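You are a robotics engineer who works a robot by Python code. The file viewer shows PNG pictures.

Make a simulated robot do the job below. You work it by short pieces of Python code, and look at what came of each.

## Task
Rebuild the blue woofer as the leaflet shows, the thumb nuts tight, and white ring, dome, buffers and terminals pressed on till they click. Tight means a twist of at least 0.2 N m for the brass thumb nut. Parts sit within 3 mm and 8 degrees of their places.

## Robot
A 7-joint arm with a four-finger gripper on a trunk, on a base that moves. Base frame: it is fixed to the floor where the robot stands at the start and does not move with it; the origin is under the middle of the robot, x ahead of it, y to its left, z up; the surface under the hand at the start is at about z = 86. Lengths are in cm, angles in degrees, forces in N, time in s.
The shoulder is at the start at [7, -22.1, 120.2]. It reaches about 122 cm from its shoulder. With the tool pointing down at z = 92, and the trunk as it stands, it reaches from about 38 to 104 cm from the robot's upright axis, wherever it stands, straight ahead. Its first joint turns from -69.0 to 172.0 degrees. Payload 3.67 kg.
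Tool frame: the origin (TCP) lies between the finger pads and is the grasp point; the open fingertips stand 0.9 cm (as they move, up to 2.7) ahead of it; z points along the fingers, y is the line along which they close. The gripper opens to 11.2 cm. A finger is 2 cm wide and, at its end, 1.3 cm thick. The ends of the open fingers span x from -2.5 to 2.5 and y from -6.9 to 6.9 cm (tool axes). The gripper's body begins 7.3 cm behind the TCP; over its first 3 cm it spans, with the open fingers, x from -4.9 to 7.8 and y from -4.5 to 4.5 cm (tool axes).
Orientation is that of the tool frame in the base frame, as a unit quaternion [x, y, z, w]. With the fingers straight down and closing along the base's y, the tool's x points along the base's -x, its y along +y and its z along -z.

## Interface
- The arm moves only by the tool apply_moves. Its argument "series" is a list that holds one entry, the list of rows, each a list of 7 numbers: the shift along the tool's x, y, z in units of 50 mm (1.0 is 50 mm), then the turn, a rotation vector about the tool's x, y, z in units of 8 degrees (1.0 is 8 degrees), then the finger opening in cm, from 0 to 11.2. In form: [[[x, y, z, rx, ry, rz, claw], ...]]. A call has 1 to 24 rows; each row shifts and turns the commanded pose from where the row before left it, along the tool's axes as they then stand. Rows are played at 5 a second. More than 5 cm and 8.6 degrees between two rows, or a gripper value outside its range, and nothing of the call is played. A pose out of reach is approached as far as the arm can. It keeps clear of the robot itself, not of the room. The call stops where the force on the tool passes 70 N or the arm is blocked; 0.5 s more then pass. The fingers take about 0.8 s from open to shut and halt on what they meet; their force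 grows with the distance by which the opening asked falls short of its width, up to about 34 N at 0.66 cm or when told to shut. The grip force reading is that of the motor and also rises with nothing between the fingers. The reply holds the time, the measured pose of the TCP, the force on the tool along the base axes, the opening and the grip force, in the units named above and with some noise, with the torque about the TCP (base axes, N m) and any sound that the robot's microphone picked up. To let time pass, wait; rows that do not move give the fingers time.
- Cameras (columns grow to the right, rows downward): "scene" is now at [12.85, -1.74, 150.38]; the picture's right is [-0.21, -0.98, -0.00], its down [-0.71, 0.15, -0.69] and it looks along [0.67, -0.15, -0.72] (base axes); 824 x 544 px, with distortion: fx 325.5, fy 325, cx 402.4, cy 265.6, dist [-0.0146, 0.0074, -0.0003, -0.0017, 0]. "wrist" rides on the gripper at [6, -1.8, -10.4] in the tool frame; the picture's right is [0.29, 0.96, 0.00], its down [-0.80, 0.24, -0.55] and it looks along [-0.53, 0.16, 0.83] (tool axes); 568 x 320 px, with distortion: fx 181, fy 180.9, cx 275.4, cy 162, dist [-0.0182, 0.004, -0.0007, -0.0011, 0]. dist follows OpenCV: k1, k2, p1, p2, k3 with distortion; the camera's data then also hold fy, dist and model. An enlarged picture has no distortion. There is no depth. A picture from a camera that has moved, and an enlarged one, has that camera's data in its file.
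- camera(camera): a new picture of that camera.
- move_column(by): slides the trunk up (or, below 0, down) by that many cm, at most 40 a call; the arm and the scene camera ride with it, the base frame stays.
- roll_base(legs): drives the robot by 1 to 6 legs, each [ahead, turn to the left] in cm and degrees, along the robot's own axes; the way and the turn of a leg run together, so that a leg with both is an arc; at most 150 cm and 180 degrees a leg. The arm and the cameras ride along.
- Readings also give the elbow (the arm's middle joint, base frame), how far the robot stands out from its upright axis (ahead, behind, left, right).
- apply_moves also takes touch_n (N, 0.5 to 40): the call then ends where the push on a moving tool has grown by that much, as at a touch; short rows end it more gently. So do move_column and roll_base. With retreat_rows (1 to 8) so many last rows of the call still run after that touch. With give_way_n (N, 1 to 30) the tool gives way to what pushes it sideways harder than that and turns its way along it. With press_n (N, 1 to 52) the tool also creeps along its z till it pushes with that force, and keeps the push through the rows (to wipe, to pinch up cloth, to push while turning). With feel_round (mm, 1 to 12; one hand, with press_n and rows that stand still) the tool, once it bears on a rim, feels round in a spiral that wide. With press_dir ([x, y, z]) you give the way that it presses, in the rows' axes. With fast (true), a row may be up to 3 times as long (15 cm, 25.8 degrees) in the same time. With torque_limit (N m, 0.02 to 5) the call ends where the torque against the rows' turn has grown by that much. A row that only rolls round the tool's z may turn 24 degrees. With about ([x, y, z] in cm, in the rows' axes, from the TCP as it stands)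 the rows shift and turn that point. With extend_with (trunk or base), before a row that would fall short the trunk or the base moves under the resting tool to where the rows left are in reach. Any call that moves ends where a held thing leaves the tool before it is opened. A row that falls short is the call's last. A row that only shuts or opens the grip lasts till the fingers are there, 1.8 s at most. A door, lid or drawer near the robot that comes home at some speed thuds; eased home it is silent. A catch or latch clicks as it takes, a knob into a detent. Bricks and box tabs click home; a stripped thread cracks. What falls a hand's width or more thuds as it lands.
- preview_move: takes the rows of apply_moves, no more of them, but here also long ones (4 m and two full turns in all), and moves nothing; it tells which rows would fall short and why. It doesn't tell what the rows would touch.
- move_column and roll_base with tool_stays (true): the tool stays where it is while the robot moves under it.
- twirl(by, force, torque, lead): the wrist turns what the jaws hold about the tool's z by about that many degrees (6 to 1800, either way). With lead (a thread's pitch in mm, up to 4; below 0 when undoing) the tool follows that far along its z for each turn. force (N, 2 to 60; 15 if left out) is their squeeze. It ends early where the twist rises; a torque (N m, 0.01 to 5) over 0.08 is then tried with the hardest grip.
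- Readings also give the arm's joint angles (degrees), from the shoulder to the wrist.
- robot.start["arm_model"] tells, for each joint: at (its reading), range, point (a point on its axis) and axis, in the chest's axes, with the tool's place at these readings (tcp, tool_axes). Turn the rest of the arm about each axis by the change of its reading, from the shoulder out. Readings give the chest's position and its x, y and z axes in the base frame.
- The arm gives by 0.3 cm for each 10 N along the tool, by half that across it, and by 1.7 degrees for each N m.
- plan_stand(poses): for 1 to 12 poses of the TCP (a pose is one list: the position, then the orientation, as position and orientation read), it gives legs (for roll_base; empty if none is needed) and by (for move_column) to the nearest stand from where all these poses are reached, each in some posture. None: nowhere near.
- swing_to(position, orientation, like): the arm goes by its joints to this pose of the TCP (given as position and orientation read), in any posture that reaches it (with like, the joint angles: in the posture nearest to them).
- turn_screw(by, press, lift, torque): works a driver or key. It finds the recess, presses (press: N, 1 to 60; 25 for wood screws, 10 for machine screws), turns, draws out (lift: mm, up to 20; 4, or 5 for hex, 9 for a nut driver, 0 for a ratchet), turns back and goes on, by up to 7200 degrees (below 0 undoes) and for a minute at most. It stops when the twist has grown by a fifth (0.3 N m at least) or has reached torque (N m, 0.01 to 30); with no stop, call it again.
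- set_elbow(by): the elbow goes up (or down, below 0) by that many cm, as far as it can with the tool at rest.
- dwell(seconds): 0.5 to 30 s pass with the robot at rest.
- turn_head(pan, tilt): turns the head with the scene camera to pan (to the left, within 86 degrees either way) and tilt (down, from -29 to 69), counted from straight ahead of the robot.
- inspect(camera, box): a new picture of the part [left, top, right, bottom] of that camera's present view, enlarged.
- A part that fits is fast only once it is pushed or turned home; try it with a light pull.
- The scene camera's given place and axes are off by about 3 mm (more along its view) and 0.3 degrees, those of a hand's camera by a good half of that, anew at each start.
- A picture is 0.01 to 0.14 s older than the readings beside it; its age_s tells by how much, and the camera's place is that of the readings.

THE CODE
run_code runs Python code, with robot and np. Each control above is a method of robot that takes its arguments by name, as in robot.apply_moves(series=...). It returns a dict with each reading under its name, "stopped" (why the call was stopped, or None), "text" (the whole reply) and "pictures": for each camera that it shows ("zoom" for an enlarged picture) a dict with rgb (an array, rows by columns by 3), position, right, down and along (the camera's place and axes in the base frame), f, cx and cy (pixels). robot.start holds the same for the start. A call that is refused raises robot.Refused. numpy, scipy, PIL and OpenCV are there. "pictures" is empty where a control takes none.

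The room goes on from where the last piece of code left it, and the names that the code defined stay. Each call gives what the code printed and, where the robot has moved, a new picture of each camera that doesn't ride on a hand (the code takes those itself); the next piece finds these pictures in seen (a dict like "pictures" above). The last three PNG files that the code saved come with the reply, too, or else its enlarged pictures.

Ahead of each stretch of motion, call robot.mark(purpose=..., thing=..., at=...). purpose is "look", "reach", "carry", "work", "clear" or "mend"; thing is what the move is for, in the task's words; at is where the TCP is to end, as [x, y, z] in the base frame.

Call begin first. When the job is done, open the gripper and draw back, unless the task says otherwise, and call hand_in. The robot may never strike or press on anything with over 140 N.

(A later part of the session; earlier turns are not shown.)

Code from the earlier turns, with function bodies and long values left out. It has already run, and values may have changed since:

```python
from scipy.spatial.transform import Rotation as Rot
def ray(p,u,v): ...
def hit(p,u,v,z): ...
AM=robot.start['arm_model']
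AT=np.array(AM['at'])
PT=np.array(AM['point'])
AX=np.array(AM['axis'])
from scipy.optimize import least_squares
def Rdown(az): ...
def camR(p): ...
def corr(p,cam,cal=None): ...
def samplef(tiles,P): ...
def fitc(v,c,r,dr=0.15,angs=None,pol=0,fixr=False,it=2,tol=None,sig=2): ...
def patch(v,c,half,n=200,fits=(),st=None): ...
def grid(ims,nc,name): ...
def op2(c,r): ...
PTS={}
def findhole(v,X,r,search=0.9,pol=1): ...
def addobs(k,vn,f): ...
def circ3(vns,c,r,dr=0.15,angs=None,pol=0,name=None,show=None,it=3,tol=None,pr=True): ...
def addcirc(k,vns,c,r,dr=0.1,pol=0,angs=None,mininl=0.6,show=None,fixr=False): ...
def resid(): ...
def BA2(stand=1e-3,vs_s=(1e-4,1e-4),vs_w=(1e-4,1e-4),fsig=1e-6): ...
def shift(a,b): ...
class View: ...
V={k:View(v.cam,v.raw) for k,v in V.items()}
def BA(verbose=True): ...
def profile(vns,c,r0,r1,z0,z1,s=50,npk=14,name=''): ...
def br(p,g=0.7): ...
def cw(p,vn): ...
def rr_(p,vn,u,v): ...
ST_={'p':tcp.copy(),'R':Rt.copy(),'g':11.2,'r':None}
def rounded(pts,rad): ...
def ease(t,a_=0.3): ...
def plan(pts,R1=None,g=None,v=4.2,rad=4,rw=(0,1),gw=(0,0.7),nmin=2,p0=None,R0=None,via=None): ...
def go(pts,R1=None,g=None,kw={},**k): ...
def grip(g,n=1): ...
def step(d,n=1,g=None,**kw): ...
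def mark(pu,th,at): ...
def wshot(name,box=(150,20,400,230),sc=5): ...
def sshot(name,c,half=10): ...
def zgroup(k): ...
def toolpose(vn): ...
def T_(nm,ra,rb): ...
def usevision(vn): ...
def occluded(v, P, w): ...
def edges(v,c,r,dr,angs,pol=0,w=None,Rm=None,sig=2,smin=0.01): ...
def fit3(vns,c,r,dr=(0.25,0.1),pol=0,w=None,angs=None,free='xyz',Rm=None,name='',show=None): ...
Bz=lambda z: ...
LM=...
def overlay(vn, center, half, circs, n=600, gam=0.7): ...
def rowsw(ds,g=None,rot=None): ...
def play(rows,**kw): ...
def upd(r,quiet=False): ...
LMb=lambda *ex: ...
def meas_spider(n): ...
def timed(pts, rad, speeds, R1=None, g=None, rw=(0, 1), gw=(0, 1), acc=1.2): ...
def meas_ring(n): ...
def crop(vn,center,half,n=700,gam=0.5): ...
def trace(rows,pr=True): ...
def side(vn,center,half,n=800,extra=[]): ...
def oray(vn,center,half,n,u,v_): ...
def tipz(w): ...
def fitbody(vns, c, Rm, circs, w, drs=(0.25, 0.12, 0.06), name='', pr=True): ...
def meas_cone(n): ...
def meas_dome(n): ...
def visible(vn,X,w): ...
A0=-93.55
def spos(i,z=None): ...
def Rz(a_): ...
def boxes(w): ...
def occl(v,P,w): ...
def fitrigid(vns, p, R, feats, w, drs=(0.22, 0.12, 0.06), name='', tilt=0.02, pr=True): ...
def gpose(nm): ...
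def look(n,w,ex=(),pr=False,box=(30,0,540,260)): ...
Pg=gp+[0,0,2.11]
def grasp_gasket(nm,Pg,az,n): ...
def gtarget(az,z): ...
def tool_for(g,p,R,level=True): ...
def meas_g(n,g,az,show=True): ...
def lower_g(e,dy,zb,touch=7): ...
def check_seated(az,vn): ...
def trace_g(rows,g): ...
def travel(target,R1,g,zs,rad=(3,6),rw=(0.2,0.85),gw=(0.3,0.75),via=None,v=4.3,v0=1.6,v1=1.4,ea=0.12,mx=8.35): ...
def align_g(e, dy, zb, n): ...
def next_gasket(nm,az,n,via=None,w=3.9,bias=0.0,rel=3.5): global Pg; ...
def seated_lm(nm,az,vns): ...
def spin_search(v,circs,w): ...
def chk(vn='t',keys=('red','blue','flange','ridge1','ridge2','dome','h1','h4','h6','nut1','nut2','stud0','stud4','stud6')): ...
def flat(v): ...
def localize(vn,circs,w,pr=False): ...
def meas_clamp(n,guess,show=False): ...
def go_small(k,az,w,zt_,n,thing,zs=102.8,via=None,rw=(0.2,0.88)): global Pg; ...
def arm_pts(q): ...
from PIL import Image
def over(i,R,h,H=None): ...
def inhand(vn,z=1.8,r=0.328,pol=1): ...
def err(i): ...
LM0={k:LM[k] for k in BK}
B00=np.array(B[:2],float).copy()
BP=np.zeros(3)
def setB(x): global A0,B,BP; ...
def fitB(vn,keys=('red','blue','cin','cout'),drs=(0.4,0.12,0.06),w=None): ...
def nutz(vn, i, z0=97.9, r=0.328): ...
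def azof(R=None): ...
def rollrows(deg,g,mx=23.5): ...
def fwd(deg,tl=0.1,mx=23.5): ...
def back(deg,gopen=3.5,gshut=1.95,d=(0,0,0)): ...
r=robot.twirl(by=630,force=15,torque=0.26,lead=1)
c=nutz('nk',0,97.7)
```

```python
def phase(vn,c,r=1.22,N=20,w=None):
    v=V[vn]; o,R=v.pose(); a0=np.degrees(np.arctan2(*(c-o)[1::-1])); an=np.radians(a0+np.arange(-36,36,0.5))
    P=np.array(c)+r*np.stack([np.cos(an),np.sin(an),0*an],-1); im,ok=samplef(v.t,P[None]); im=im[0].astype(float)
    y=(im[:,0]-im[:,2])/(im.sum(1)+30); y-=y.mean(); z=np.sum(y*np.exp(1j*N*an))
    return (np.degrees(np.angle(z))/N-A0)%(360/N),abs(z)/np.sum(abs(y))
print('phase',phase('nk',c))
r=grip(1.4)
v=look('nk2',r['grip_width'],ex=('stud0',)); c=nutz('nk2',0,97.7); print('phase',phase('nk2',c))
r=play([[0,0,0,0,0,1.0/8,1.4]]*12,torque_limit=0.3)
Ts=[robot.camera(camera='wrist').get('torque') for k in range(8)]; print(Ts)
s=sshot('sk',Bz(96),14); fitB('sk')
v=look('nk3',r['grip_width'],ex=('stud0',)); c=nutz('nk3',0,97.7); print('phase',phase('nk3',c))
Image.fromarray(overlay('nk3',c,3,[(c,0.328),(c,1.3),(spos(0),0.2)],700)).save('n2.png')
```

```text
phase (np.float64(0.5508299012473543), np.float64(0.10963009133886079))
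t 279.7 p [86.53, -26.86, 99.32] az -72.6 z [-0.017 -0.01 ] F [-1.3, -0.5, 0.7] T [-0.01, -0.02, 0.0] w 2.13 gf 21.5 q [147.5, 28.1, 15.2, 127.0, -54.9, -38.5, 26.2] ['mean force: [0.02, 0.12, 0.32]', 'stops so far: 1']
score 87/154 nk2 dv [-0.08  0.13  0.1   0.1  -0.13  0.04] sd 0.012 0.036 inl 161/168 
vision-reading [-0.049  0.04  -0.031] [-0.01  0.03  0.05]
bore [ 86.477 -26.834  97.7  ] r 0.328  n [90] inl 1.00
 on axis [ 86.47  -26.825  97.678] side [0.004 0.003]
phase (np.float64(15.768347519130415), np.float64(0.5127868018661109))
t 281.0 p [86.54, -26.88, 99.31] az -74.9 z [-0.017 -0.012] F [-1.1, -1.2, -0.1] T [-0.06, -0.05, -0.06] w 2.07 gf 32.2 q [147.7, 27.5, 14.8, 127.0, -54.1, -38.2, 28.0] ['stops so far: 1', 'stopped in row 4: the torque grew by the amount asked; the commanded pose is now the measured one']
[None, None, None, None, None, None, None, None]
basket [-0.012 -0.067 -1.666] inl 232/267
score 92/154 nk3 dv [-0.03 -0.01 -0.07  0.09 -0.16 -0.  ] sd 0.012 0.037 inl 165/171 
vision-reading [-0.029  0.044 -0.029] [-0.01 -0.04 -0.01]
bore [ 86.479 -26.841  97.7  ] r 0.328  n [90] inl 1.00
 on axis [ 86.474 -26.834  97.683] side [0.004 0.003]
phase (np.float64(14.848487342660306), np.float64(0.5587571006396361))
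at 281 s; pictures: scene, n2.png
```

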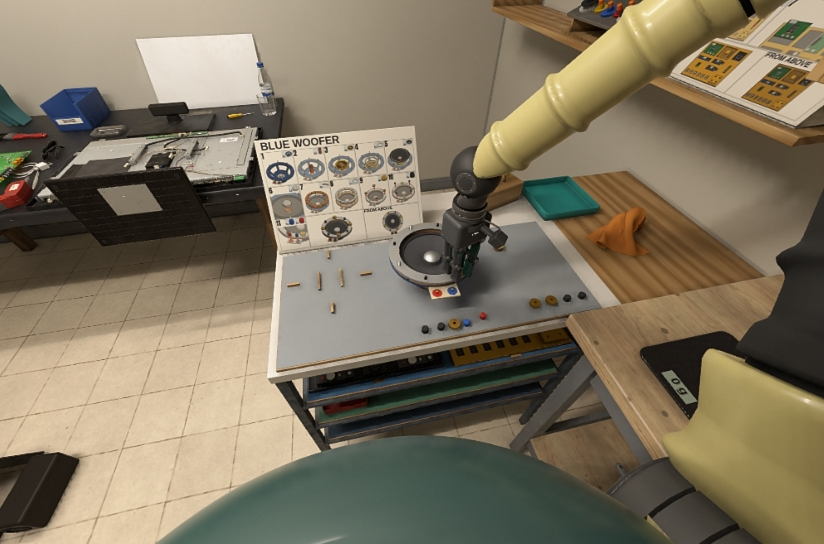

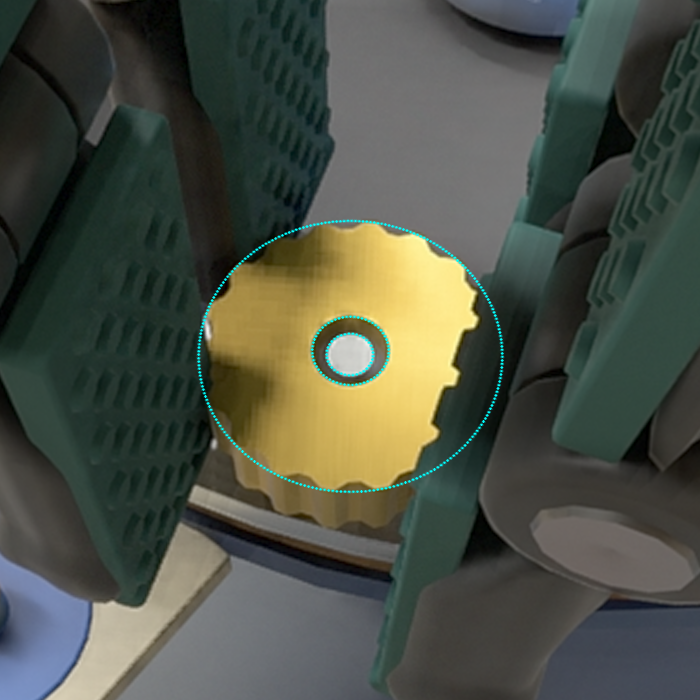

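```python
def chain(q):
    R=np.eye(3); t=np.zeros(3); A=[]; P=[]
    for i in range(7):
        a=AX[i]/np.linalg.norm(AX[i]); A.append(R@a); P.append(R@PT[i]+t); Ri=Rot.from_rotvec(a*np.radians(q[i]-AT[i])).as_matrix(); t=t+R@(PT[i]-Ri@PT[i]); R=R@Ri
    p=R@np.array(AM['tcp'])+t; A=np.array(A); P=np.array(P)
    return p,R@np.array(AM['tool_axes']).T,np.r_[np.cross(A,p-P).T,A.T]
def simq(q,rows,W):
    q=np.array(q,float); out=[]
    for row in rows:
        for k in range(2):
            p,R,J=chain(q); dx=np.r_[R@np.array(row[:3])*5,R@np.radians(np.array(row[3:6])*8)]/2
            for it in range(2):
                Wi=np.diag(1/W); dq=np.degrees(Wi@J.T@np.linalg.solve(J@Wi@J.T,dx))
                if it==0: J=chain(q+dq/2)[2]
            q=q+dq
        out.append(q.copy())
    return np.array(out)
def rows_between(p0,R0,pts,R1,n=12):
    cv=rounded([np.array(p0)]+[np.array(x) for x in pts],3); sl=np.r_[0,np.cumsum(np.linalg.norm(np.diff(cv,axis=0),axis=1))]; s=np.linspace(0,sl[-1],n+1); P=np.stack([np.interp(s,sl,cv[:,k]) for k in range(3)],1)
    rv=Rot.from_matrix(R1@R0.T).as_rotvec(); Rs=[Rot.from_rotvec(rv*k/n).as_matrix()@R0 for k in range(n+1)]
    return [list(np.r_[Rs[i].T@(P[i+1]-P[i])/5,np.degrees(Rot.from_matrix(Rs[i].T@Rs[i+1]).as_rotvec())/8,0]) for i in range(n)]
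DD=[([150.7,-6.3,-6.3,127.2,21.3,-25.8,100.8],rollrows(-180,0),[148.1,26.4,14.2,127.0,-53.3,-37.5,-11.7]),
([151.9,14.5,6.2,127.5,-33.8,-29.0,11.1],rollrows(140,0),[150.5,-10.6,-8.7,127.5,30.7,-27.3,91.8]),
([144.7,17.5,-7.3,132.4,-46.6,-13.9,6.8],rows_between([96.33,-33.36,90.44],Rdown(-70.5),[[96.33,-33.36,103],[86.85,-26.55,103],[86.85,-26.55,101.3]],Rdown(-74.7)),[152.4,15.3,6.5,126.9,-33.9,-30.5,10.5]),
([154.5,22.1,-5.6,133,-44.7,-24.7,4.1],rows_between([96.45,-33.16,97.55],Rdown(-70.5),[[96.39,-33.45,94],[96.39,-33.45,90.4]],Rdown(-70.5),5),[144.8,18.0,-7.4,132.5,-46.8,-13.8,6.5])]
for q0,rw_,q1 in DD: print((simq(q0,rw_,np.ones(7))[-1]-q1).round(1))
f=lambda x:np.r_[np.concatenate([simq(q0,rw_,np.exp(x))[-1]-q1 for q0,rw_,q1 in DD]),0.5*x]
s_=least_squares(f,np.zeros(7),diff_step=1e-3); WQ=np.exp(s_.x); print(WQ.round(2)); print(s_.fun[:-7].reshape(-1,7).round(1))
```

```text
[ 0.4  0.  -0.2  0.2  0.   0.2 -0. ]
[ 1.   0.7  0.4  0.  -2.5 -0.3  2.3]
[-0.1 -0.2  0.1 -0.1 -0.3 -0.2  0.3]
[-0.1  0.2  0.1  0.  -0.7 -0.1  0.8]
[0.57 2.33 2.43 1.   0.89 0.29 1.19]
[[ 0.3  0.5  0.1  0.2 -0.5 -0.2  0.4]
 [ 0.8 -0.1 -0.1  0.  -0.7 -0.7  0.6]
 [-0.1 -0.4  0.  -0.1  0.  -0.1 -0. ]
 [-0.1  0.1  0.1  0.  -0.6 -0.1  0.6]]
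at 281 s; pictures: none, as the robot has not moved
```

```python
WQ=np.ones(7)
def elb(rows,q=None,pr=True):
    Q=simq(ST_['r']['joint angles'] if q is None else q,rows,WQ); E=np.array([arm_pts(q_)[3] for q_ in Q]); k=E[:,0].argmax()
    if pr: print('elbow max x',E[k].round(0),'end',E[-1].round(0),'q',Q[-1].round(0),'J2 min %.0f'%Q[:,1].min())
    return Q,E
full=robot.camera(camera='scene')['pictures']['scene']; o=np.array(full['position'])
bl=hit(full,281,254,87.3); br=hit(full,392,240,87.3); ex=(br-bl)/np.linalg.norm(br-bl)
d=ray(full,254,136); t=((bl-o)@ex)/(d@ex); tl=o+t*d; d=ray(full,413,126); tr=o+d*(tl[2]-o[2])/d[2]; n=np.cross(ex,tl-bl); n/=np.linalg.norm(n); tr2=o+d*((bl-o)@n)/(d@n)
print('leaflet',bl.round(1),br.round(1),tl.round(1),tr.round(1),tr2.round(1),n.round(2))
for ln in (10,15,20,25,30):
    up=np.cos(np.radians(ln))*np.array([0,0,1.])+np.sin(np.radians(ln))*np.cross([0,0,1.],ex); n=np.cross(ex,up)
    f_=lambda u,v:(lambda d:o+d*((bl-o)@n)/(d@n))(ray(full,u,v))
    a,b=f_(254,136),f_(413,126); print(ln,a.round(1),b.round(1),'perp',round((a-bl)@ex,1))
sav=dict(ST_); ST_['g']=3.5
for az in (-25,-160,-183):
    P=np.array([*PTS['nut3'][:2],90.4]); rows=travel(P,Rdown(az),3.5,102.3,rad=(2.2,6)); print(az,len(rows)); Q,E=elb(rows)
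ST_.update(sav)
```

```text
leaflet [46.8  0.5 87.3] [77.9 -2.2 87.3] [ 47.9  13.6 115. ] [ 86.9   8.6 115. ] [ 87.3   9.9 114.4] [-0.08 -0.9   0.43]
10 [ 49.2   5.8 118.3] [ 85.    2.6 117.7] perp 2.0
15 [ 48.8   8.4 117.2] [ 85.8   5.  116.6] perp 1.3
20 [ 48.4  10.9 116.1] [ 86.5   7.4 115.5] perp 0.7
25 [ 48.   13.4 115.1] [ 87.2   9.8 114.5] perp 0.1
30 [ 47.5  15.9 114. ] [ 88.   12.1 113.4] perp -0.6
-25 11
elbow max x [124. -62. 146.] end [124. -62. 146.] q [152.  52.  -1. 128. -80. -44. -24.] J2 min 28
-160 18
elbow max x [109. -61. 161.] end [104. -50. 158.] q [147.  22. -16. 130. -37. -14.  78.] J2 min 22
-183 23
elbow max x [109. -55. 159.] end [102. -48. 158.] q [146.  19. -17. 130. -26. -13.  90.] J2 min 19
at 281 s; pictures: none, as the robot has not moved
```

```python
LM.pop('stud0'); LM0['n0']=(np.r_[B00,0]+Rz(-BP[2])@(spos(0,97.68)-np.r_[B00+BP[:2],0]),0.328,0); LM['n0']=(spos(0,97.68),0.328,0)
def leave_to(k,az,w,zt_,thing,left,zs=102.8,wopen=None,rw=(0.16,0.9),rad=(2.0,6),h=0.0,R1=None,Pt=None):
    global Pg
    Pg=np.array([PTS[k][0],PTS[k][1],zt_+tipz(w)]) if Pt is None else np.array(Pt)
    mark('clear',left,ST_['p']); grip(w if wopen is None else wopen); mark('reach',thing,Pg)
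    rows=travel(Pg+[0,0,h],Rdown(az) if R1 is None else R1,w,zs,rad=rad,rw=rw); Q,E=elb(rows); assert E[:,0].max()<114
    return rows
rows=leave_to('nut3',-163,3.4,87.85,'brass thumb nut','brass thumb nut',h=1.1); trace(rows)
```

```text
t 281.6 p [86.5, -26.84, 99.29] az -74.9 z [-0.017 -0.012] F [0.9, -0.1, -0.1] T [-0.02, -0.01, 0.01] w 3.38 gf 0.0 q [147.6, 27.4, 14.8, 126.9, -54.1, -38.1, 28.0] ['mean force: [-0.39, -0.36, 0.42]', 'stops so far: 1']
elbow max x [109. -62. 162.] end [104. -50. 159.] q [148.  22. -16. 130. -36. -15.  79.] J2 min 22
[ 86.5 -26.8  99.7] w 3.4 tip z 97.0 r 6.9..12.3
[ 86.5 -26.8 100.6] w 3.4 tip z 98.0 r 6.9..12.3
[ 86.8 -26.9 102.1] w 3.4 tip z 99.4 r 7.1..12.5
[ 88.4 -27.6 102.8] w 3.4 tip z 100.2 r 7.7..14.2
[ 90.7 -28.5 102.8] w 3.4 tip z 100.2 r 9.0..16.4
[ 93.4 -29.6 102.8] w 3.4 tip z 100.2 r 11.2..19.0
[ 96.1 -30.6 102.8] w 3.4 tip z 100.2 r 13.9..21.5
[ 98.8 -31.7 102.8] w 3.4 tip z 100.2 r 16.8..24.0
[101.4 -32.7 102.5] w 3.4 tip z 99.9 r 19.9..26.4
[103.6 -33.6 100.9] w 3.4 tip z 98.3 r 22.3..28.5
[104.5 -34.   98.3] w 3.4 tip z 95.7 r 22.9..29.8
[104.6 -34.   96. ] w 3.4 tip z 93.5 r 22.7..30.1
[104.6 -34.   94.2] w 3.4 tip z 91.7 r 22.6..30.2
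[104.6 -34.   92.8] w 3.4 tip z 90.3 r 22.5..30.3
[104.6 -34.   91.9] w 3.4 tip z 89.3 r 22.5..30.3
[104.6 -34.   91.5] w 3.4 tip z 88.9 r 22.5..30.3
at 282 s; pictures: scene
```

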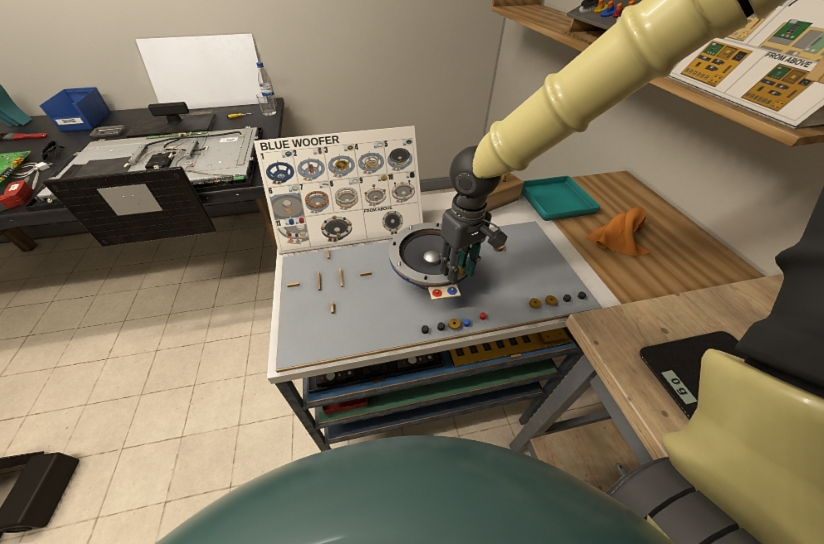

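```python
rows=travel(Pg,Rdown(-178),3.4,102.8,rad=(2.0,6),rw=(0.14,0.86)); elb(rows); o=trace(rows,False); print(len(rows),o[:5].round(1))
play(rows); print(ST_['r']['elbow'])
v=look('n3a',3.4); print(ST_['p']-Pg)
Image.fromarray(overlay('n3a',PTS['nut3'],5,[(PTS['nut3'],0.328),(PTS['nut4'],1.3)],700)).save('n2.png')
```

```text
elbow max x [107. -54. 159.] end [102. -49. 158.] q [146.  20. -17. 130. -28. -13.  87.] J2 min 20
19 [[ 96.9   6.9  12.3]
 [ 97.7   6.9  12.3]
 [ 98.8   7.   12.3]
 [100.    7.2  13.2]
 [100.2   7.8  14.9]]
t 285.7 p [104.63, -34.06, 90.4] az -177.9 z [-0.006 -0.   ] F [-0.5, -1.3, -0.6] T [0.01, -0.01, -0.02] w 3.38 gf 0.1 q [145.7, 20.5, -16.6, 128.9, -27.9, -14.0, 86.6] ['stops so far: 1']
[102.72, -48.6, 158.44]
score 16/36 n3a dv [-0.17 -0.07  0.03  0.02 -0.07  0.09] sd 0.033 0.131 inl 39/40 
vision-reading [-0.062  0.079 -0.032] [0.07 0.22 0.1 ]
[-0.0671  0.0633 -0.0338]
at 286 s; pictures: scene, n2.png
```

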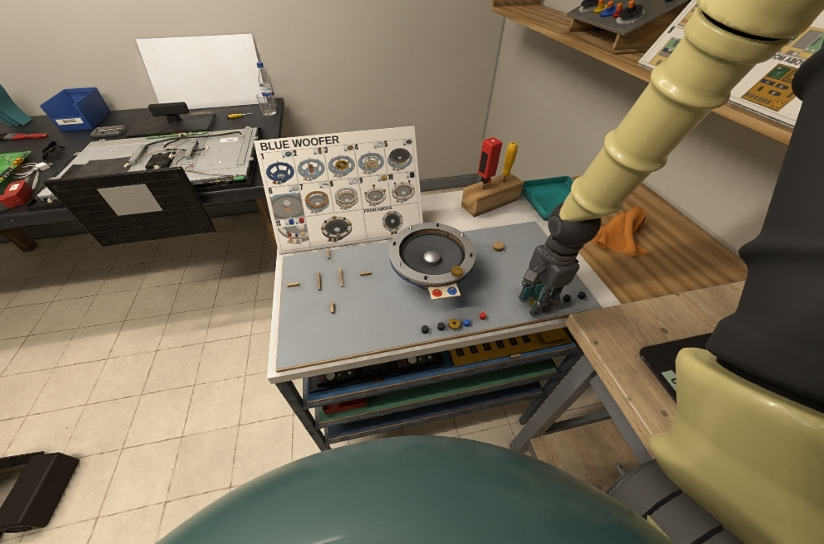

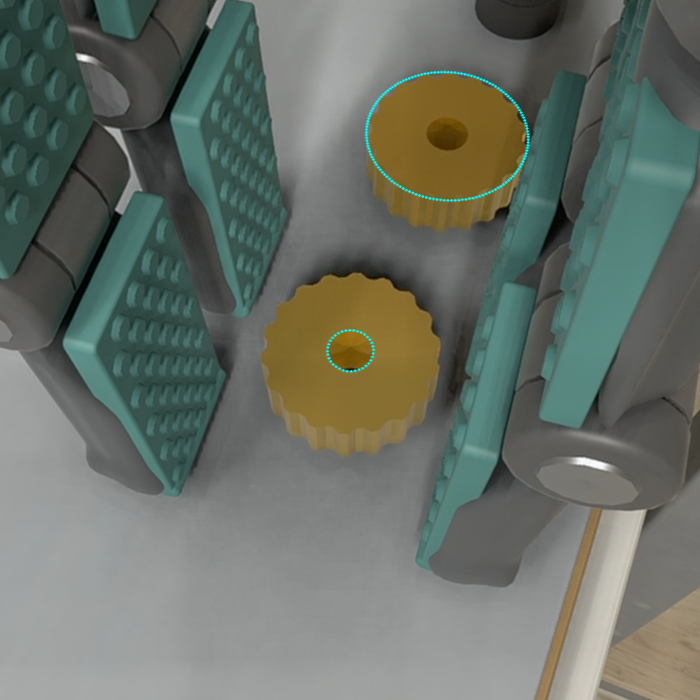

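```python
r=grip(1.8); w=r['grip_width']; LM.pop('nut3')
v=look('n3b',w); zt=ST_['p'][2]-88.61; print('top of nut in tool z',zt); c=inhand('n3b',1.79)
HN=np.array([-0.035,0,3.09])
R1=Rdown(-100); Pt=over(4,R1,0.4); mark('carry','brass thumb nut',Pt-[0,0,1.2])
rows=travel(Pt,R1,None,103.0,rad=(4,1.7),rw=(0.12,0.85)); Q,E=elb(rows); trace(rows); elb(rollrows(180,2),Q[-1])
```

```text
t 286.6 p [104.58, -34.08, 90.4] az -177.8 z [ 0.004 -0.002] F [-1.2, -0.1, -0.2] T [0.0, -0.01, -0.01] w 2.12 gf 13.2 q [145.6, 20.0, -16.6, 129.0, -27.8, -13.8, 86.8] ['mean force: [0.17, 0.29, -0.01]', 'stops so far: 1']
score -0/0 n3b dv [-0.  0. -0. -0. -0. -0.] sd 0.100 0.100 inl 0/0 
vision-reading [ 0.01   0.032 -0.027] [-0.14 -0.3  -0.03]
top of nut in tool z 1.7432199837546278
in hand [104.644 -33.965  88.563] r 0.328  n [89] inl 0.90
 tool [-0.049 -0.01   1.79 ]
elbow max x [104. -60. 164.] end [ 98. -42. 155.] q [137.  17.  22. 103. -39. -46.  43.] J2 min 17
[104.6 -34.   91.1] w 1.8 tip z 88.5 r 23.0..29.6
[104.6 -34.   92.9] w 1.8 tip z 90.4 r 23.0..29.6
[104.6 -34.   95.7] w 1.8 tip z 93.2 r 23.0..29.6
[104.6 -33.9  99.6] w 1.8 tip z 97.0 r 23.0..29.6
[103.  -32.3 102.7] w 1.8 tip z 100.2 r 21.0..27.3
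[100.2 -29.4 103. ] w 1.8 tip z 100.5 r 17.1..23.2
[ 97.4 -26.4 103. ] w 1.8 tip z 100.5 r 13.3..19.1
[ 94.6 -23.4 103. ] w 1.8 tip z 100.5 r 9.5..15.1
[ 91.7 -20.4 103. ] w 1.8 tip z 100.5 r 5.8..11.4
[ 88.9 -17.5 103. ] w 1.8 tip z 100.5 r 2.2..8.5
[ 86.  -14.5 103. ] w 1.8 tip z 100.5 r 1.6..7.3
[ 83.6 -11.9 103. ] w 1.8 tip z 100.5 r 3.5..9.2
[ 81.8 -10.  103. ] w 1.8 tip z 100.4 r 5.1..11.4
[ 81.   -9.2 101.8] w 1.8 tip z 99.3 r 6.0..12.5
[ 80.9  -9.1 101.1] w 1.8 tip z 98.6 r 6.1..12.5
elbow max x [ 96. -42. 155.] end [ 70. -43. 157.] q [141. -16.  -8. 103.  27. -42. 170.] J2 min -16
at 287 s; pictures: scene, 2137_zoom.png, 2138_zoom.png, 2139_zoom.png
```

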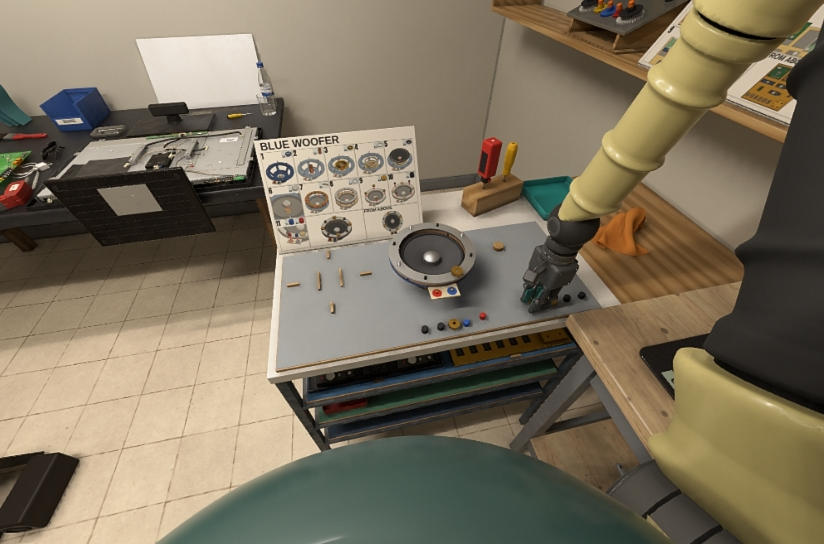

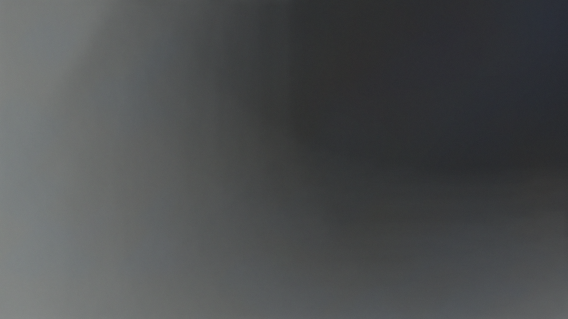

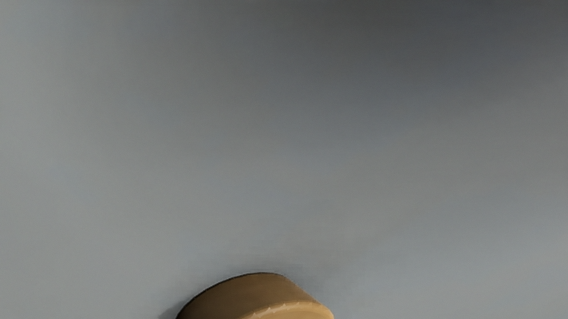

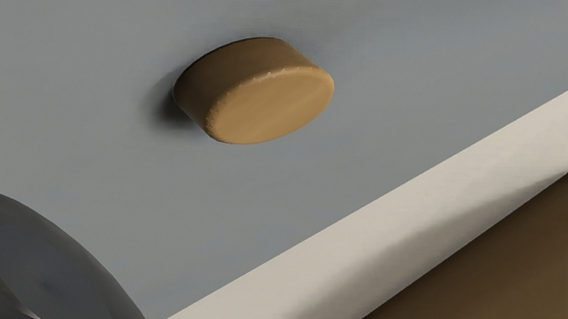

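```python
R1=Rdown(-76); Pt=over(4,R1,0.4)
rows=travel(Pt,R1,None,103.0,rad=(4,1.7),rw=(0.1,0.9)); Q,E=elb(rows); print(len(rows)); elb(rollrows(180,2),Q[-1])
play(rows); print(ST_['r']['elbow'])
v=look('n3c',2.12,ex=('stud4',)); c=inhand('n3c',1.79); print('err',err(4))
Image.fromarray(overlay('n3c',c,4,[(c,0.328),(c,1.3),(spos(4,96.41),0.4),LM['cin'][:2],LM['cout'][:2]],700)).save('n2.png')
```

```text
elbow max x [105. -60. 164.] end [101. -42. 153.] q [135.  21.  26. 103. -45. -49.  23.] J2 min 20
17
elbow max x [100. -42. 154.] end [ 73. -43. 158.] q [142. -12.  -4. 103.  19. -40. 152.] J2 min -12
t 290.4 p [81.06, -9.09, 101.29] az -75.9 z [-0.004  0.001] F [0.2, 0.2, -0.9] T [0.03, -0.01, 0.02] w 2.06 gf 13.2 q [134.7, 21.4, 26.5, 102.1, -45.6, -49.5, 21.8] ['stops so far: 1']
[101.47, -41.91, 152.71]
score 58/168 n3c dv [-0.01 -0.02  0.01  0.03 -0.13 -0.14] sd 0.025 0.071 inl 188/257 
vision-reading [0.045 0.035 0.043] [0.01 0.05 0.23]
in hand [81.021 -9.02  99.41 ] r 0.328  n [90] inl 0.90
 tool [-0.06  -0.007  1.79 ]
err [0.069  0.0467 0.5002]
at 290 s; pictures: scene, n2.png
```

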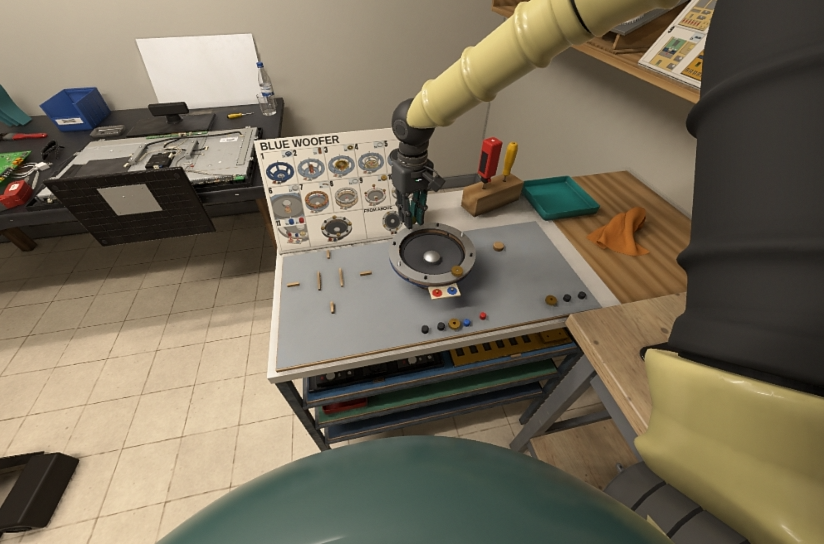

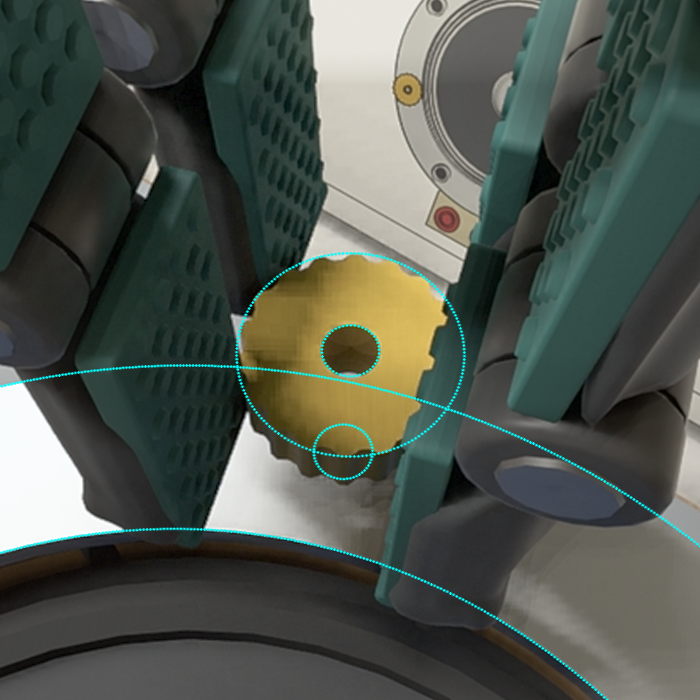

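```python
s=sshot('s3',Bz(96),14); fitB('s3',keys=('red','blue','n0','cin','cout','pin1','pin7','stud2','stud6','pin3','pin5'))
localize('n3c',LMb('stud4'),2.06,pr=True); usevision('n3c'); c=inhand('n3c',1.79); print('err',err(4))
ims=[overlay('n3c',LM[k][0],0.8,[(LM[k][0],LM[k][1])],300) for k in ('pin3','pin5','stud2','stud6')]
ims+=[overlay('s3',LM[k][0],0.8,[(LM[k][0],LM[k][1])],300) for k in ('pin3','pin5','stud2','stud6')]
grid(ims,4,'g.png')
Image.fromarray(overlay('s3',spos(4),3,[(c,1.3),(c-[0,0,0.86],1.3),(spos(4),0.2),(spos(4,96.41),0.3)],700)).save('s.png')
```

```text
basket [-0.012 -0.054 -1.672] inl 486/693
score 58/168 n3c dv [-0.02 -0.01  0.03  0.03 -0.09 -0.15] sd 0.023 0.066 inl 187/255 [(6.98, 50, -0.002, 0.5), (7.69, 52, 0.013, 0.6), (0.2, 20, 0.002, 0.7), (0.15, 24, 0.017, 0.7), (0.15, 23, 0.029, 0.5), (7.98, 47, 0.0, 1.0), (10.39, 39, -0.003, 1.0)]
vision-reading [-0.002  0.017 -0.007] [-0.02  0.03  0.03]
in hand [81.018 -9.004 99.403] r 0.328  n [90] inl 0.90
 tool [-0.06  -0.007  1.79 ]
err [0.065  0.0503 0.4935]
at 290 s; pictures: g.png, s.png
```

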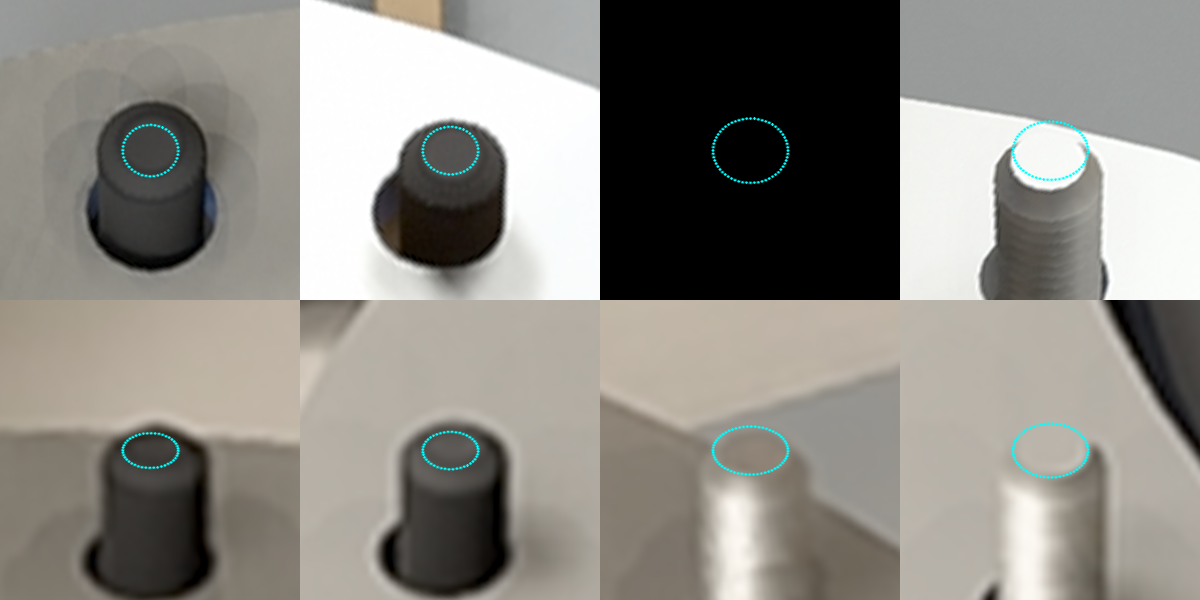

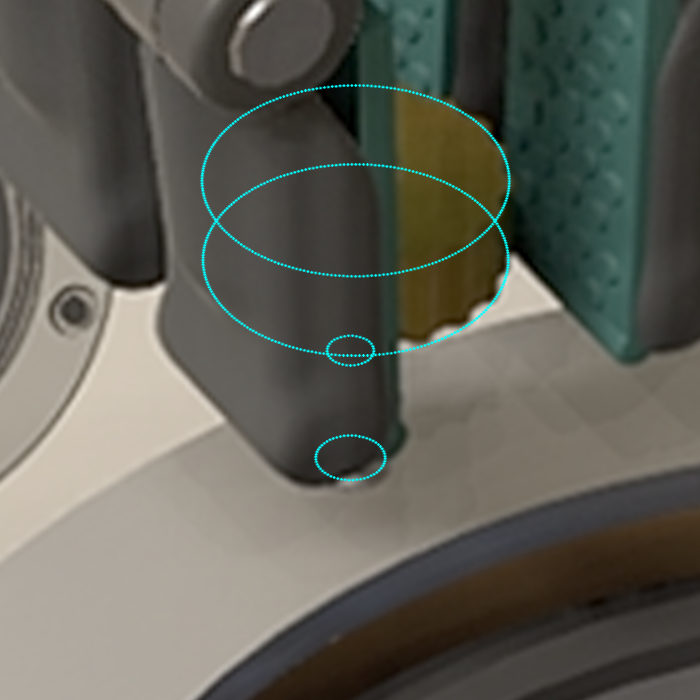

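```python
HN=np.array([-0.05,-0.005,3.09]); e=err(4)
r=play(rowsw([[-0.8*e[0],-0.8*e[1],-0.25],[0,0,-0.2]]+[[0,0,-0.15]]*7),touch_n=4.5)
v=look('n3d',2.06,ex=('stud4',)); c=inhand('n3d',1.79); print('err',err(4))
Image.fromarray(overlay('n3d',c,3,[(c,0.328),(c,1.3),(spos(4),0.2)],700)).save('n2.png')
```

```text
t 293.1 p [81.02, -9.15, 99.78] az -75.9 z [-0.007  0.008] F [0.0, 2.5, -1.5] T [0.03, -0.02, -0.01] w 2.06 gf 12.8 q [134.0, 21.0, 25.9, 102.5, -46.1, -47.8, 22.3] ['stops so far: 1', "stopped in row 9: the force on the tool changed by as much as was asked; the commanded pose now lies on the row's line, as far along as the tool got"]
score 50/162 n3d dv [-0.01  0.1   0.12  0.   -0.12 -0.  ] sd 0.020 0.067 inl 179/246 
vision-reading [-0.047  0.029  0.033] [-0.11 -0.24  0.08]
in hand [80.954 -9.056 98.023] r 0.328  n [89] inl 0.91
 tool [-0.057  0.001  1.79 ]
err [ 0.0093  0.0256 -0.8866]
at 293 s; pictures: scene, n2.png
```

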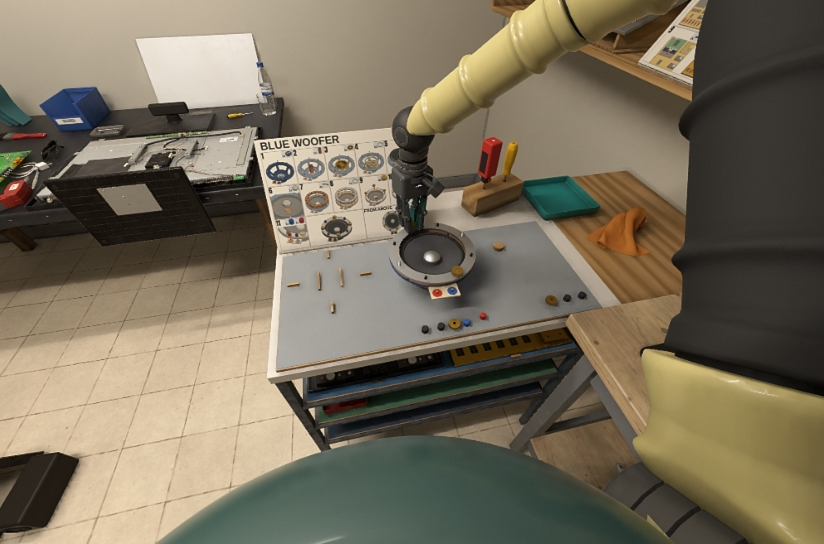

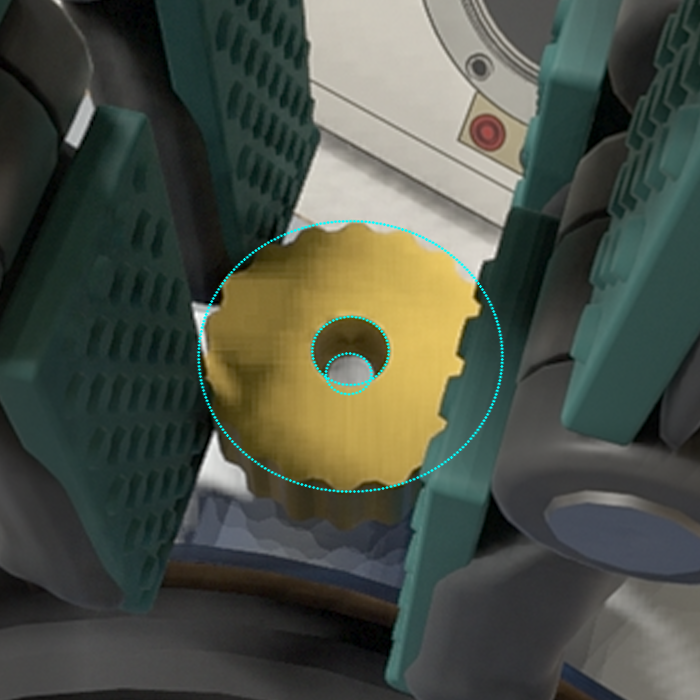

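```python
mark('work','brass thumb nut',ST_['p']-[0,0,0.4])
r=play(rollrows(180,ST_['g']),press_n=3,torque_limit=0.12); print(r['elbow'])
def status(i,vn='nk',z0=97.9,keys=('red','blue','cin','cout')):
    sshot('sk',Bz(96),14); fitB('sk',keys=keys)
    look(vn,ST_['r']['grip_width'],ex=('stud%d'%i,)); print('tool-stud',(ST_['p']-spos(i)).round(2)); c=nutz(vn,i,z0)
    Image.fromarray(overlay(vn,c,3,[(c,0.328),(c,1.3),(spos(i),0.2)],700)).save('n2.png'); return c
if not r['stopped']:
    for k in range(3):
        r=back(180,gshut=1.85,d=(0,0,-0.06))
        if r['stopped']: break
        r=fwd(180)
        if r['stopped']: break
c=status(4)
```

```text
t 296.1 p [81.02, -9.18, 99.79] az 104.1 z [-0.005  0.004] F [0.1, 3.7, 0.1] T [0.11, 0.05, 0.03] w 2.06 gf 12.4 q [139.6, -14.0, -7.2, 102.4, 24.6, -40.1, 147.1] ['stops so far: 1']
[71.95, -41.61, 156.38]
t 299.6 p [81.04, -9.26, 99.59] az -75.9 z [-0.004  0.005] F [-0.8, 2.5, -0.1] T [0.07, 0.0, -0.01] w 2.18 gf 12.4 q [135.0, 18.5, 23.1, 102.6, -42.2, -45.7, 19.5] ['stops so far: 1']
   elbow [99.22, -40.77, 153.56]
t 301.9 p [80.91, -9.12, 99.49] az 103.8 z [0.001 0.007] F [-3.8, 2.9, 1.8] T [0.08, 0.14, 0.0] w 2.09 gf 11.2 q [139.5, -13.5, -6.7, 102.5, 23.6, -39.3, 148.0] ['stops so far: 1']
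   rolled 180.1 elbow [72.43, -41.39, 156.52]
t 306.2 p [80.87, -9.21, 99.67] az -75.9 z [-0.002  0.004] F [-0.5, 3.0, -0.1] T [0.05, -0.04, -0.01] w 2.14 gf 9.9 q [135.0, 18.7, 23.4, 102.5, -42.5, -46.0, 19.8] ['stops so far: 1']
   elbow [99.27, -41.03, 152.92]
t 308.5 p [80.89, -9.2, 99.71] az 104.2 z [-0.005  0.009] F [-3.8, 5.0, 0.8] T [0.13, 0.14, 0.04] w 2.13 gf 8.7 q [139.7, -13.1, -6.4, 102.7, 23.2, -39.1, 148.0] ['stops so far: 1']
   rolled 180.0 elbow [72.43, -41.51, 156.85]
t 312.6 p [80.88, -9.21, 99.48] az -75.9 z [-0.001  0.008] F [-1.6, 0.5, -1.1] T [0.03, 0.05, 0.06] w 2.17 gf 7.5 q [134.9, 18.6, 23.2, 102.5, -42.6, -45.8, 19.8] ['stops so far: 1']
   elbow [99.35, -40.92, 153.17]
t 314.9 p [81.07, -9.15, 99.45] az 104.1 z [-0.011  0.009] F [-1.2, 4.9, 0.1] T [0.14, 0.12, -0.03] w 2.09 gf 8.7 q [139.6, -12.9, -6.3, 102.6, 23.4, -39.0, 147.9] ['stops so far: 1']
   rolled 180.0 elbow [72.74, -41.38, 156.42]
basket [-0.018 -0.067 -1.831] inl 276/292
score 5/13 nk dv [-0.01 -0.03 -0.08  0.01  0.    0.01] sd 0.075 0.100 inl 15/19 
vision-reading [ 0.085  0.162 -0.046] [ 0.17  0.25 -0.03]
tool-stud [0.08 0.06 1.86]
bore [80.944 -9.118 97.4  ] r 0.328  n [75] inl 0.68
 on axis [80.936 -9.102 97.437] side [-0.032 -0.018]
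at 315 s; pictures: scene, n2.png
```

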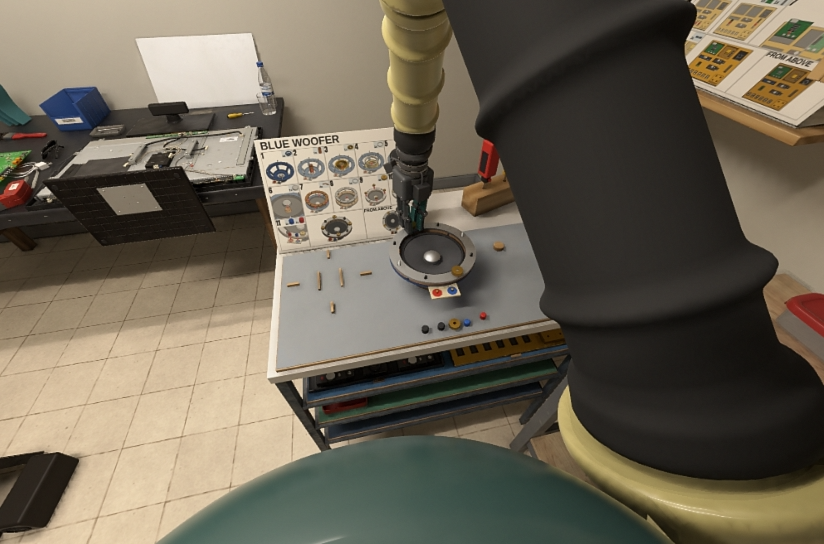

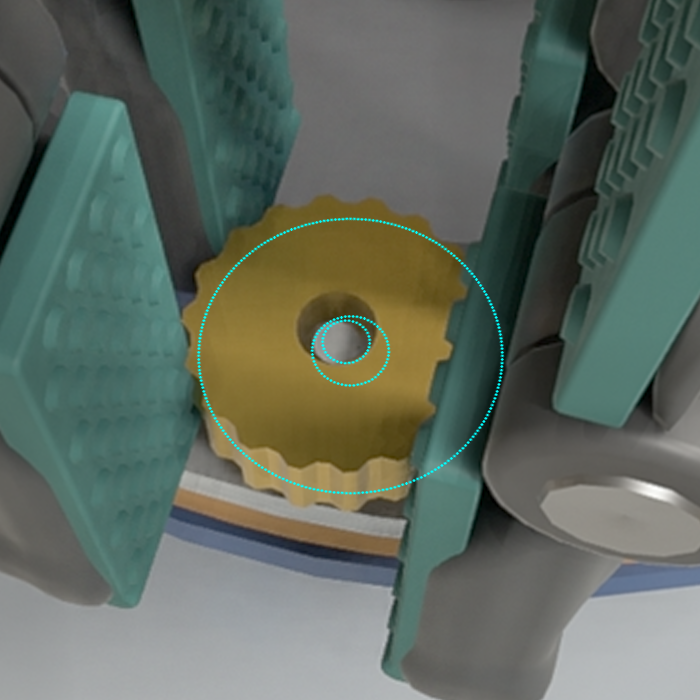

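```python
def depth(vn):
    # the nut's top above the stud's tip, from the two circles seen in one picture
    v=V[vn]; p_,R_=toolpose(vn); o,R=v.pose(); c0=p_+R_@[-0.03,0,1.72]
    c,_,_=fit3([vn],c0,0.328,(0.15,0.07,0.04),0,None,None,'xy',name='bore'); u=(c-o); u/=np.linalg.norm(u); a0=np.degrees(np.arctan2(u[1],u[0])); sc=[]
    hs=np.arange(0.0,0.56,0.01); an=np.radians(a0+np.arange(-80,81,5)); D=np.stack([np.cos(an),np.sin(an),0*an],-1)
    for h in hs:
        a=samplef(v.t,(c-[0,0,h]+0.17*D)[None])[0][0].astype(float); b=samplef(v.t,(c-[0,0,h]+0.23*D)[None])[0][0].astype(float); sc.append(np.mean(a[:,2]-b[:,2]))
    h=hs[np.argmax(sc)]; print('nut top above tip %.2f'%h,'-> z %.2f'%(97.61+h),'contrast %.0f'%max(sc))
    Image.fromarray(overlay(vn,c,1.6,[(c,0.328),(c,1.3),(c-[0,0,h],0.2)],600)).save('n2.png'); return h
depth('nk'); depth('n3d'); depth('nk3'); depth('n2i')
r=back(180,gshut=1.85,d=(0,0.06,-0.05))
if not r['stopped']: r=fwd(180)
if not r['stopped']: r=back(180,gshut=1.85,d=(0,0.02,-0.05))
if not r['stopped']: r=fwd(180)
wshot('nk',(200,60,350,200),5); depth('nk')
```

```text
bore [81.068 -9.106 97.75 ] r 0.328  n [90] inl 1.00
nut top above tip 0.28 -> z 97.89 contrast 76
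bore [80.974 -9.091 98.093] r 0.328  n [90] inl 0.99
nut top above tip 0.48 -> z 98.09 contrast 95
bore [ 86.524 -26.707  97.561] r 0.328  n [80] inl 0.62
nut top above tip 0.15 -> z 97.76 contrast 36
bore [ 86.59  -26.771  98.133] r 0.328  n [90] inl 0.99
nut top above tip 0.50 -> z 98.11 contrast 41
t 319.4 p [81.04, -9.15, 99.41] az -75.6 z [-0.002  0.004] F [-0.3, 2.0, 0.2] T [0.04, 0.0, -0.02] w 2.12 gf 10.1 q [134.8, 18.8, 23.5, 102.3, -42.7, -46.2, 19.6] ['stops so far: 1']
   elbow [99.5, -40.93, 152.7]
t 321.6 p [81.1, -9.12, 99.42] az 103.8 z [-0.005  0.004] F [0.1, 3.0, 0.5] T [0.03, -0.03, 0.03] w 2.07 gf 9.6 q [139.5, -13.2, -6.6, 102.3, 23.3, -39.8, 148.2] ['stops so far: 1']
   rolled 180.1 elbow [72.73, -41.36, 156.61]
t 325.1 p [81.01, -9.2, 99.37] az -75.8 z [-0.     0.003] F [-1.2, 0.6, -0.7] T [-0.01, -0.01, 0.0] w 2.17 gf 10.0 q [134.6, 18.8, 23.5, 102.3, -42.9, -46.2, 19.9] ['stops so far: 1']
   elbow [99.64, -40.95, 152.86]
t 327.4 p [80.97, -9.03, 99.44] az 103.6 z [-0.005  0.007] F [-2.3, 1.9, 0.5] T [0.05, 0.13, -0.01] w 2.09 gf 8.8 q [139.5, -12.9, -6.2, 102.4, 22.6, -39.2, 149.0] ['stops so far: 1']
   rolled 180.1 elbow [73.0, -41.27, 156.5]
bore [81.188 -9.136 97.7  ] r 0.328  n [90] inl 0.89
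nut top above tip 0.19 -> z 97.80 contrast 92
at 327 s; pictures: scene, n2.png
```

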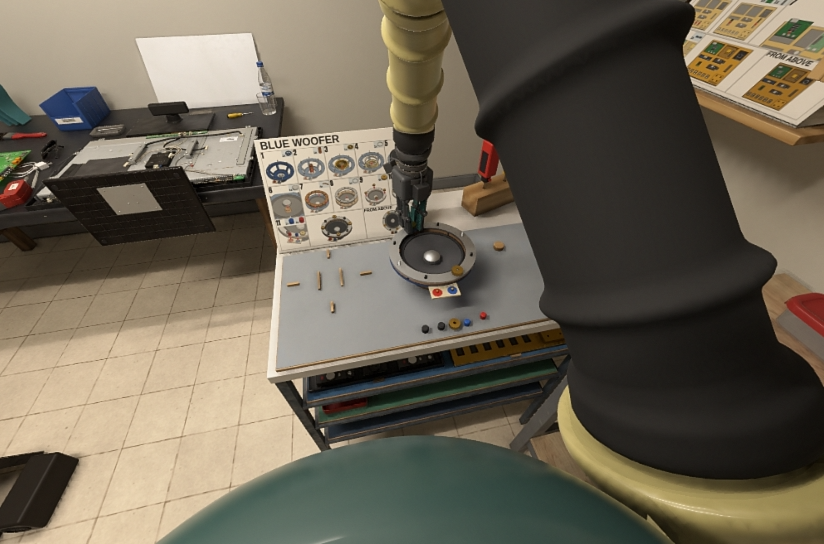

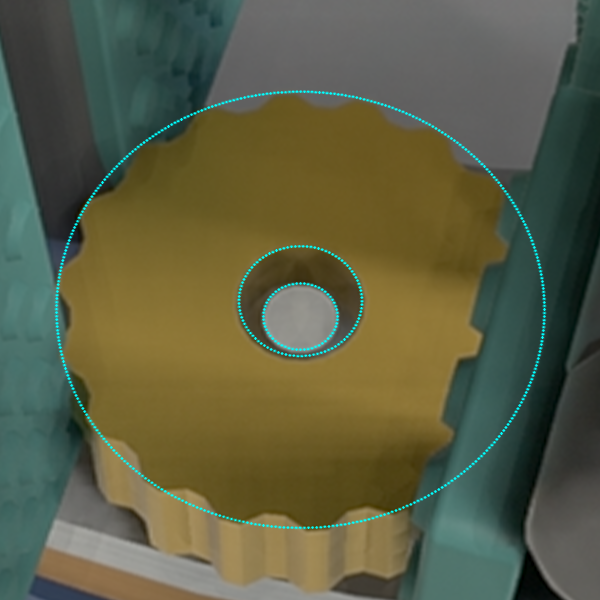

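```python
r=back(180,gshut=1.85,d=(0,0.0,-0.05))
if not r['stopped']: r=fwd(180,tl=0.09)
if not r['stopped']:
    r=back(180,gshut=None,d=(0,0.0,-0.04))
    r=robot.twirl(by=450,force=15,torque=0.3,lead=1); upd(r); print(r['elbow']); ST_['g']=r['grip_width']
wshot('nk',(200,60,350,200),5); depth('nk'); sshot('sk',Bz(96),14); fitB('sk')
```

```text
t 331.0 p [81.0, -9.07, 99.49] az -75.8 z [-0.007  0.001] F [-1.5, 0.5, -0.3] T [0.02, 0.01, -0.01] w 2.11 gf 11.8 q [134.6, 19.1, 23.6, 102.3, -42.7, -46.3, 19.6] ['stops so far: 1']
   elbow [100.05, -40.84, 152.58]
t 333.1 p [80.99, -9.03, 99.44] az 104.0 z [-0.005  0.009] F [-1.0, 1.5, 0.1] T [0.05, 0.11, -0.01] w 2.11 gf 11.2 q [139.5, -13.0, -6.4, 102.4, 23.1, -39.2, 148.2] ['stops so far: 1']
   rolled 180.0 elbow [72.58, -41.47, 156.73]
t 336.7 p [81.04, -9.26, 99.25] az -75.8 z [-0.002  0.001] F [0.2, -0.6, -0.4] T [0.03, -0.02, -0.01] w 3.52 gf 0.0 q [134.3, 19.4, 24.1, 102.5, -44.0, -46.4, 20.8] ['stops so far: 1']
   elbow [100.07, -40.77, 152.6]
t 363.1 p [80.84, -9.11, 99.01] az -63.2 z [-0.003  0.002] F [-0.1, -0.7, -0.1] T [0.01, -0.03, 0.04] w 3.14 gf 0.0 q [130.0, 26.2, 32.7, 102.3, -55.0, -52.7, 15.4] ['mean force: [-0.12, 0.43, -0.25]', 'stops so far: 1', 'fingers rolled: 204.0', 'strokes: 4', 'stopped: the twist at the wrist rose to the torque asked for']
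[105.38, -40.27, 148.46]
bore [80.819 -9.033 97.309] r 0.328  n [74] inl 0.69
nut top above tip 0.00 -> z 97.61 contrast 28
basket [-0.04   0.033 -1.359] inl 270/287
at 363 s; pictures: scene, n2.png
```

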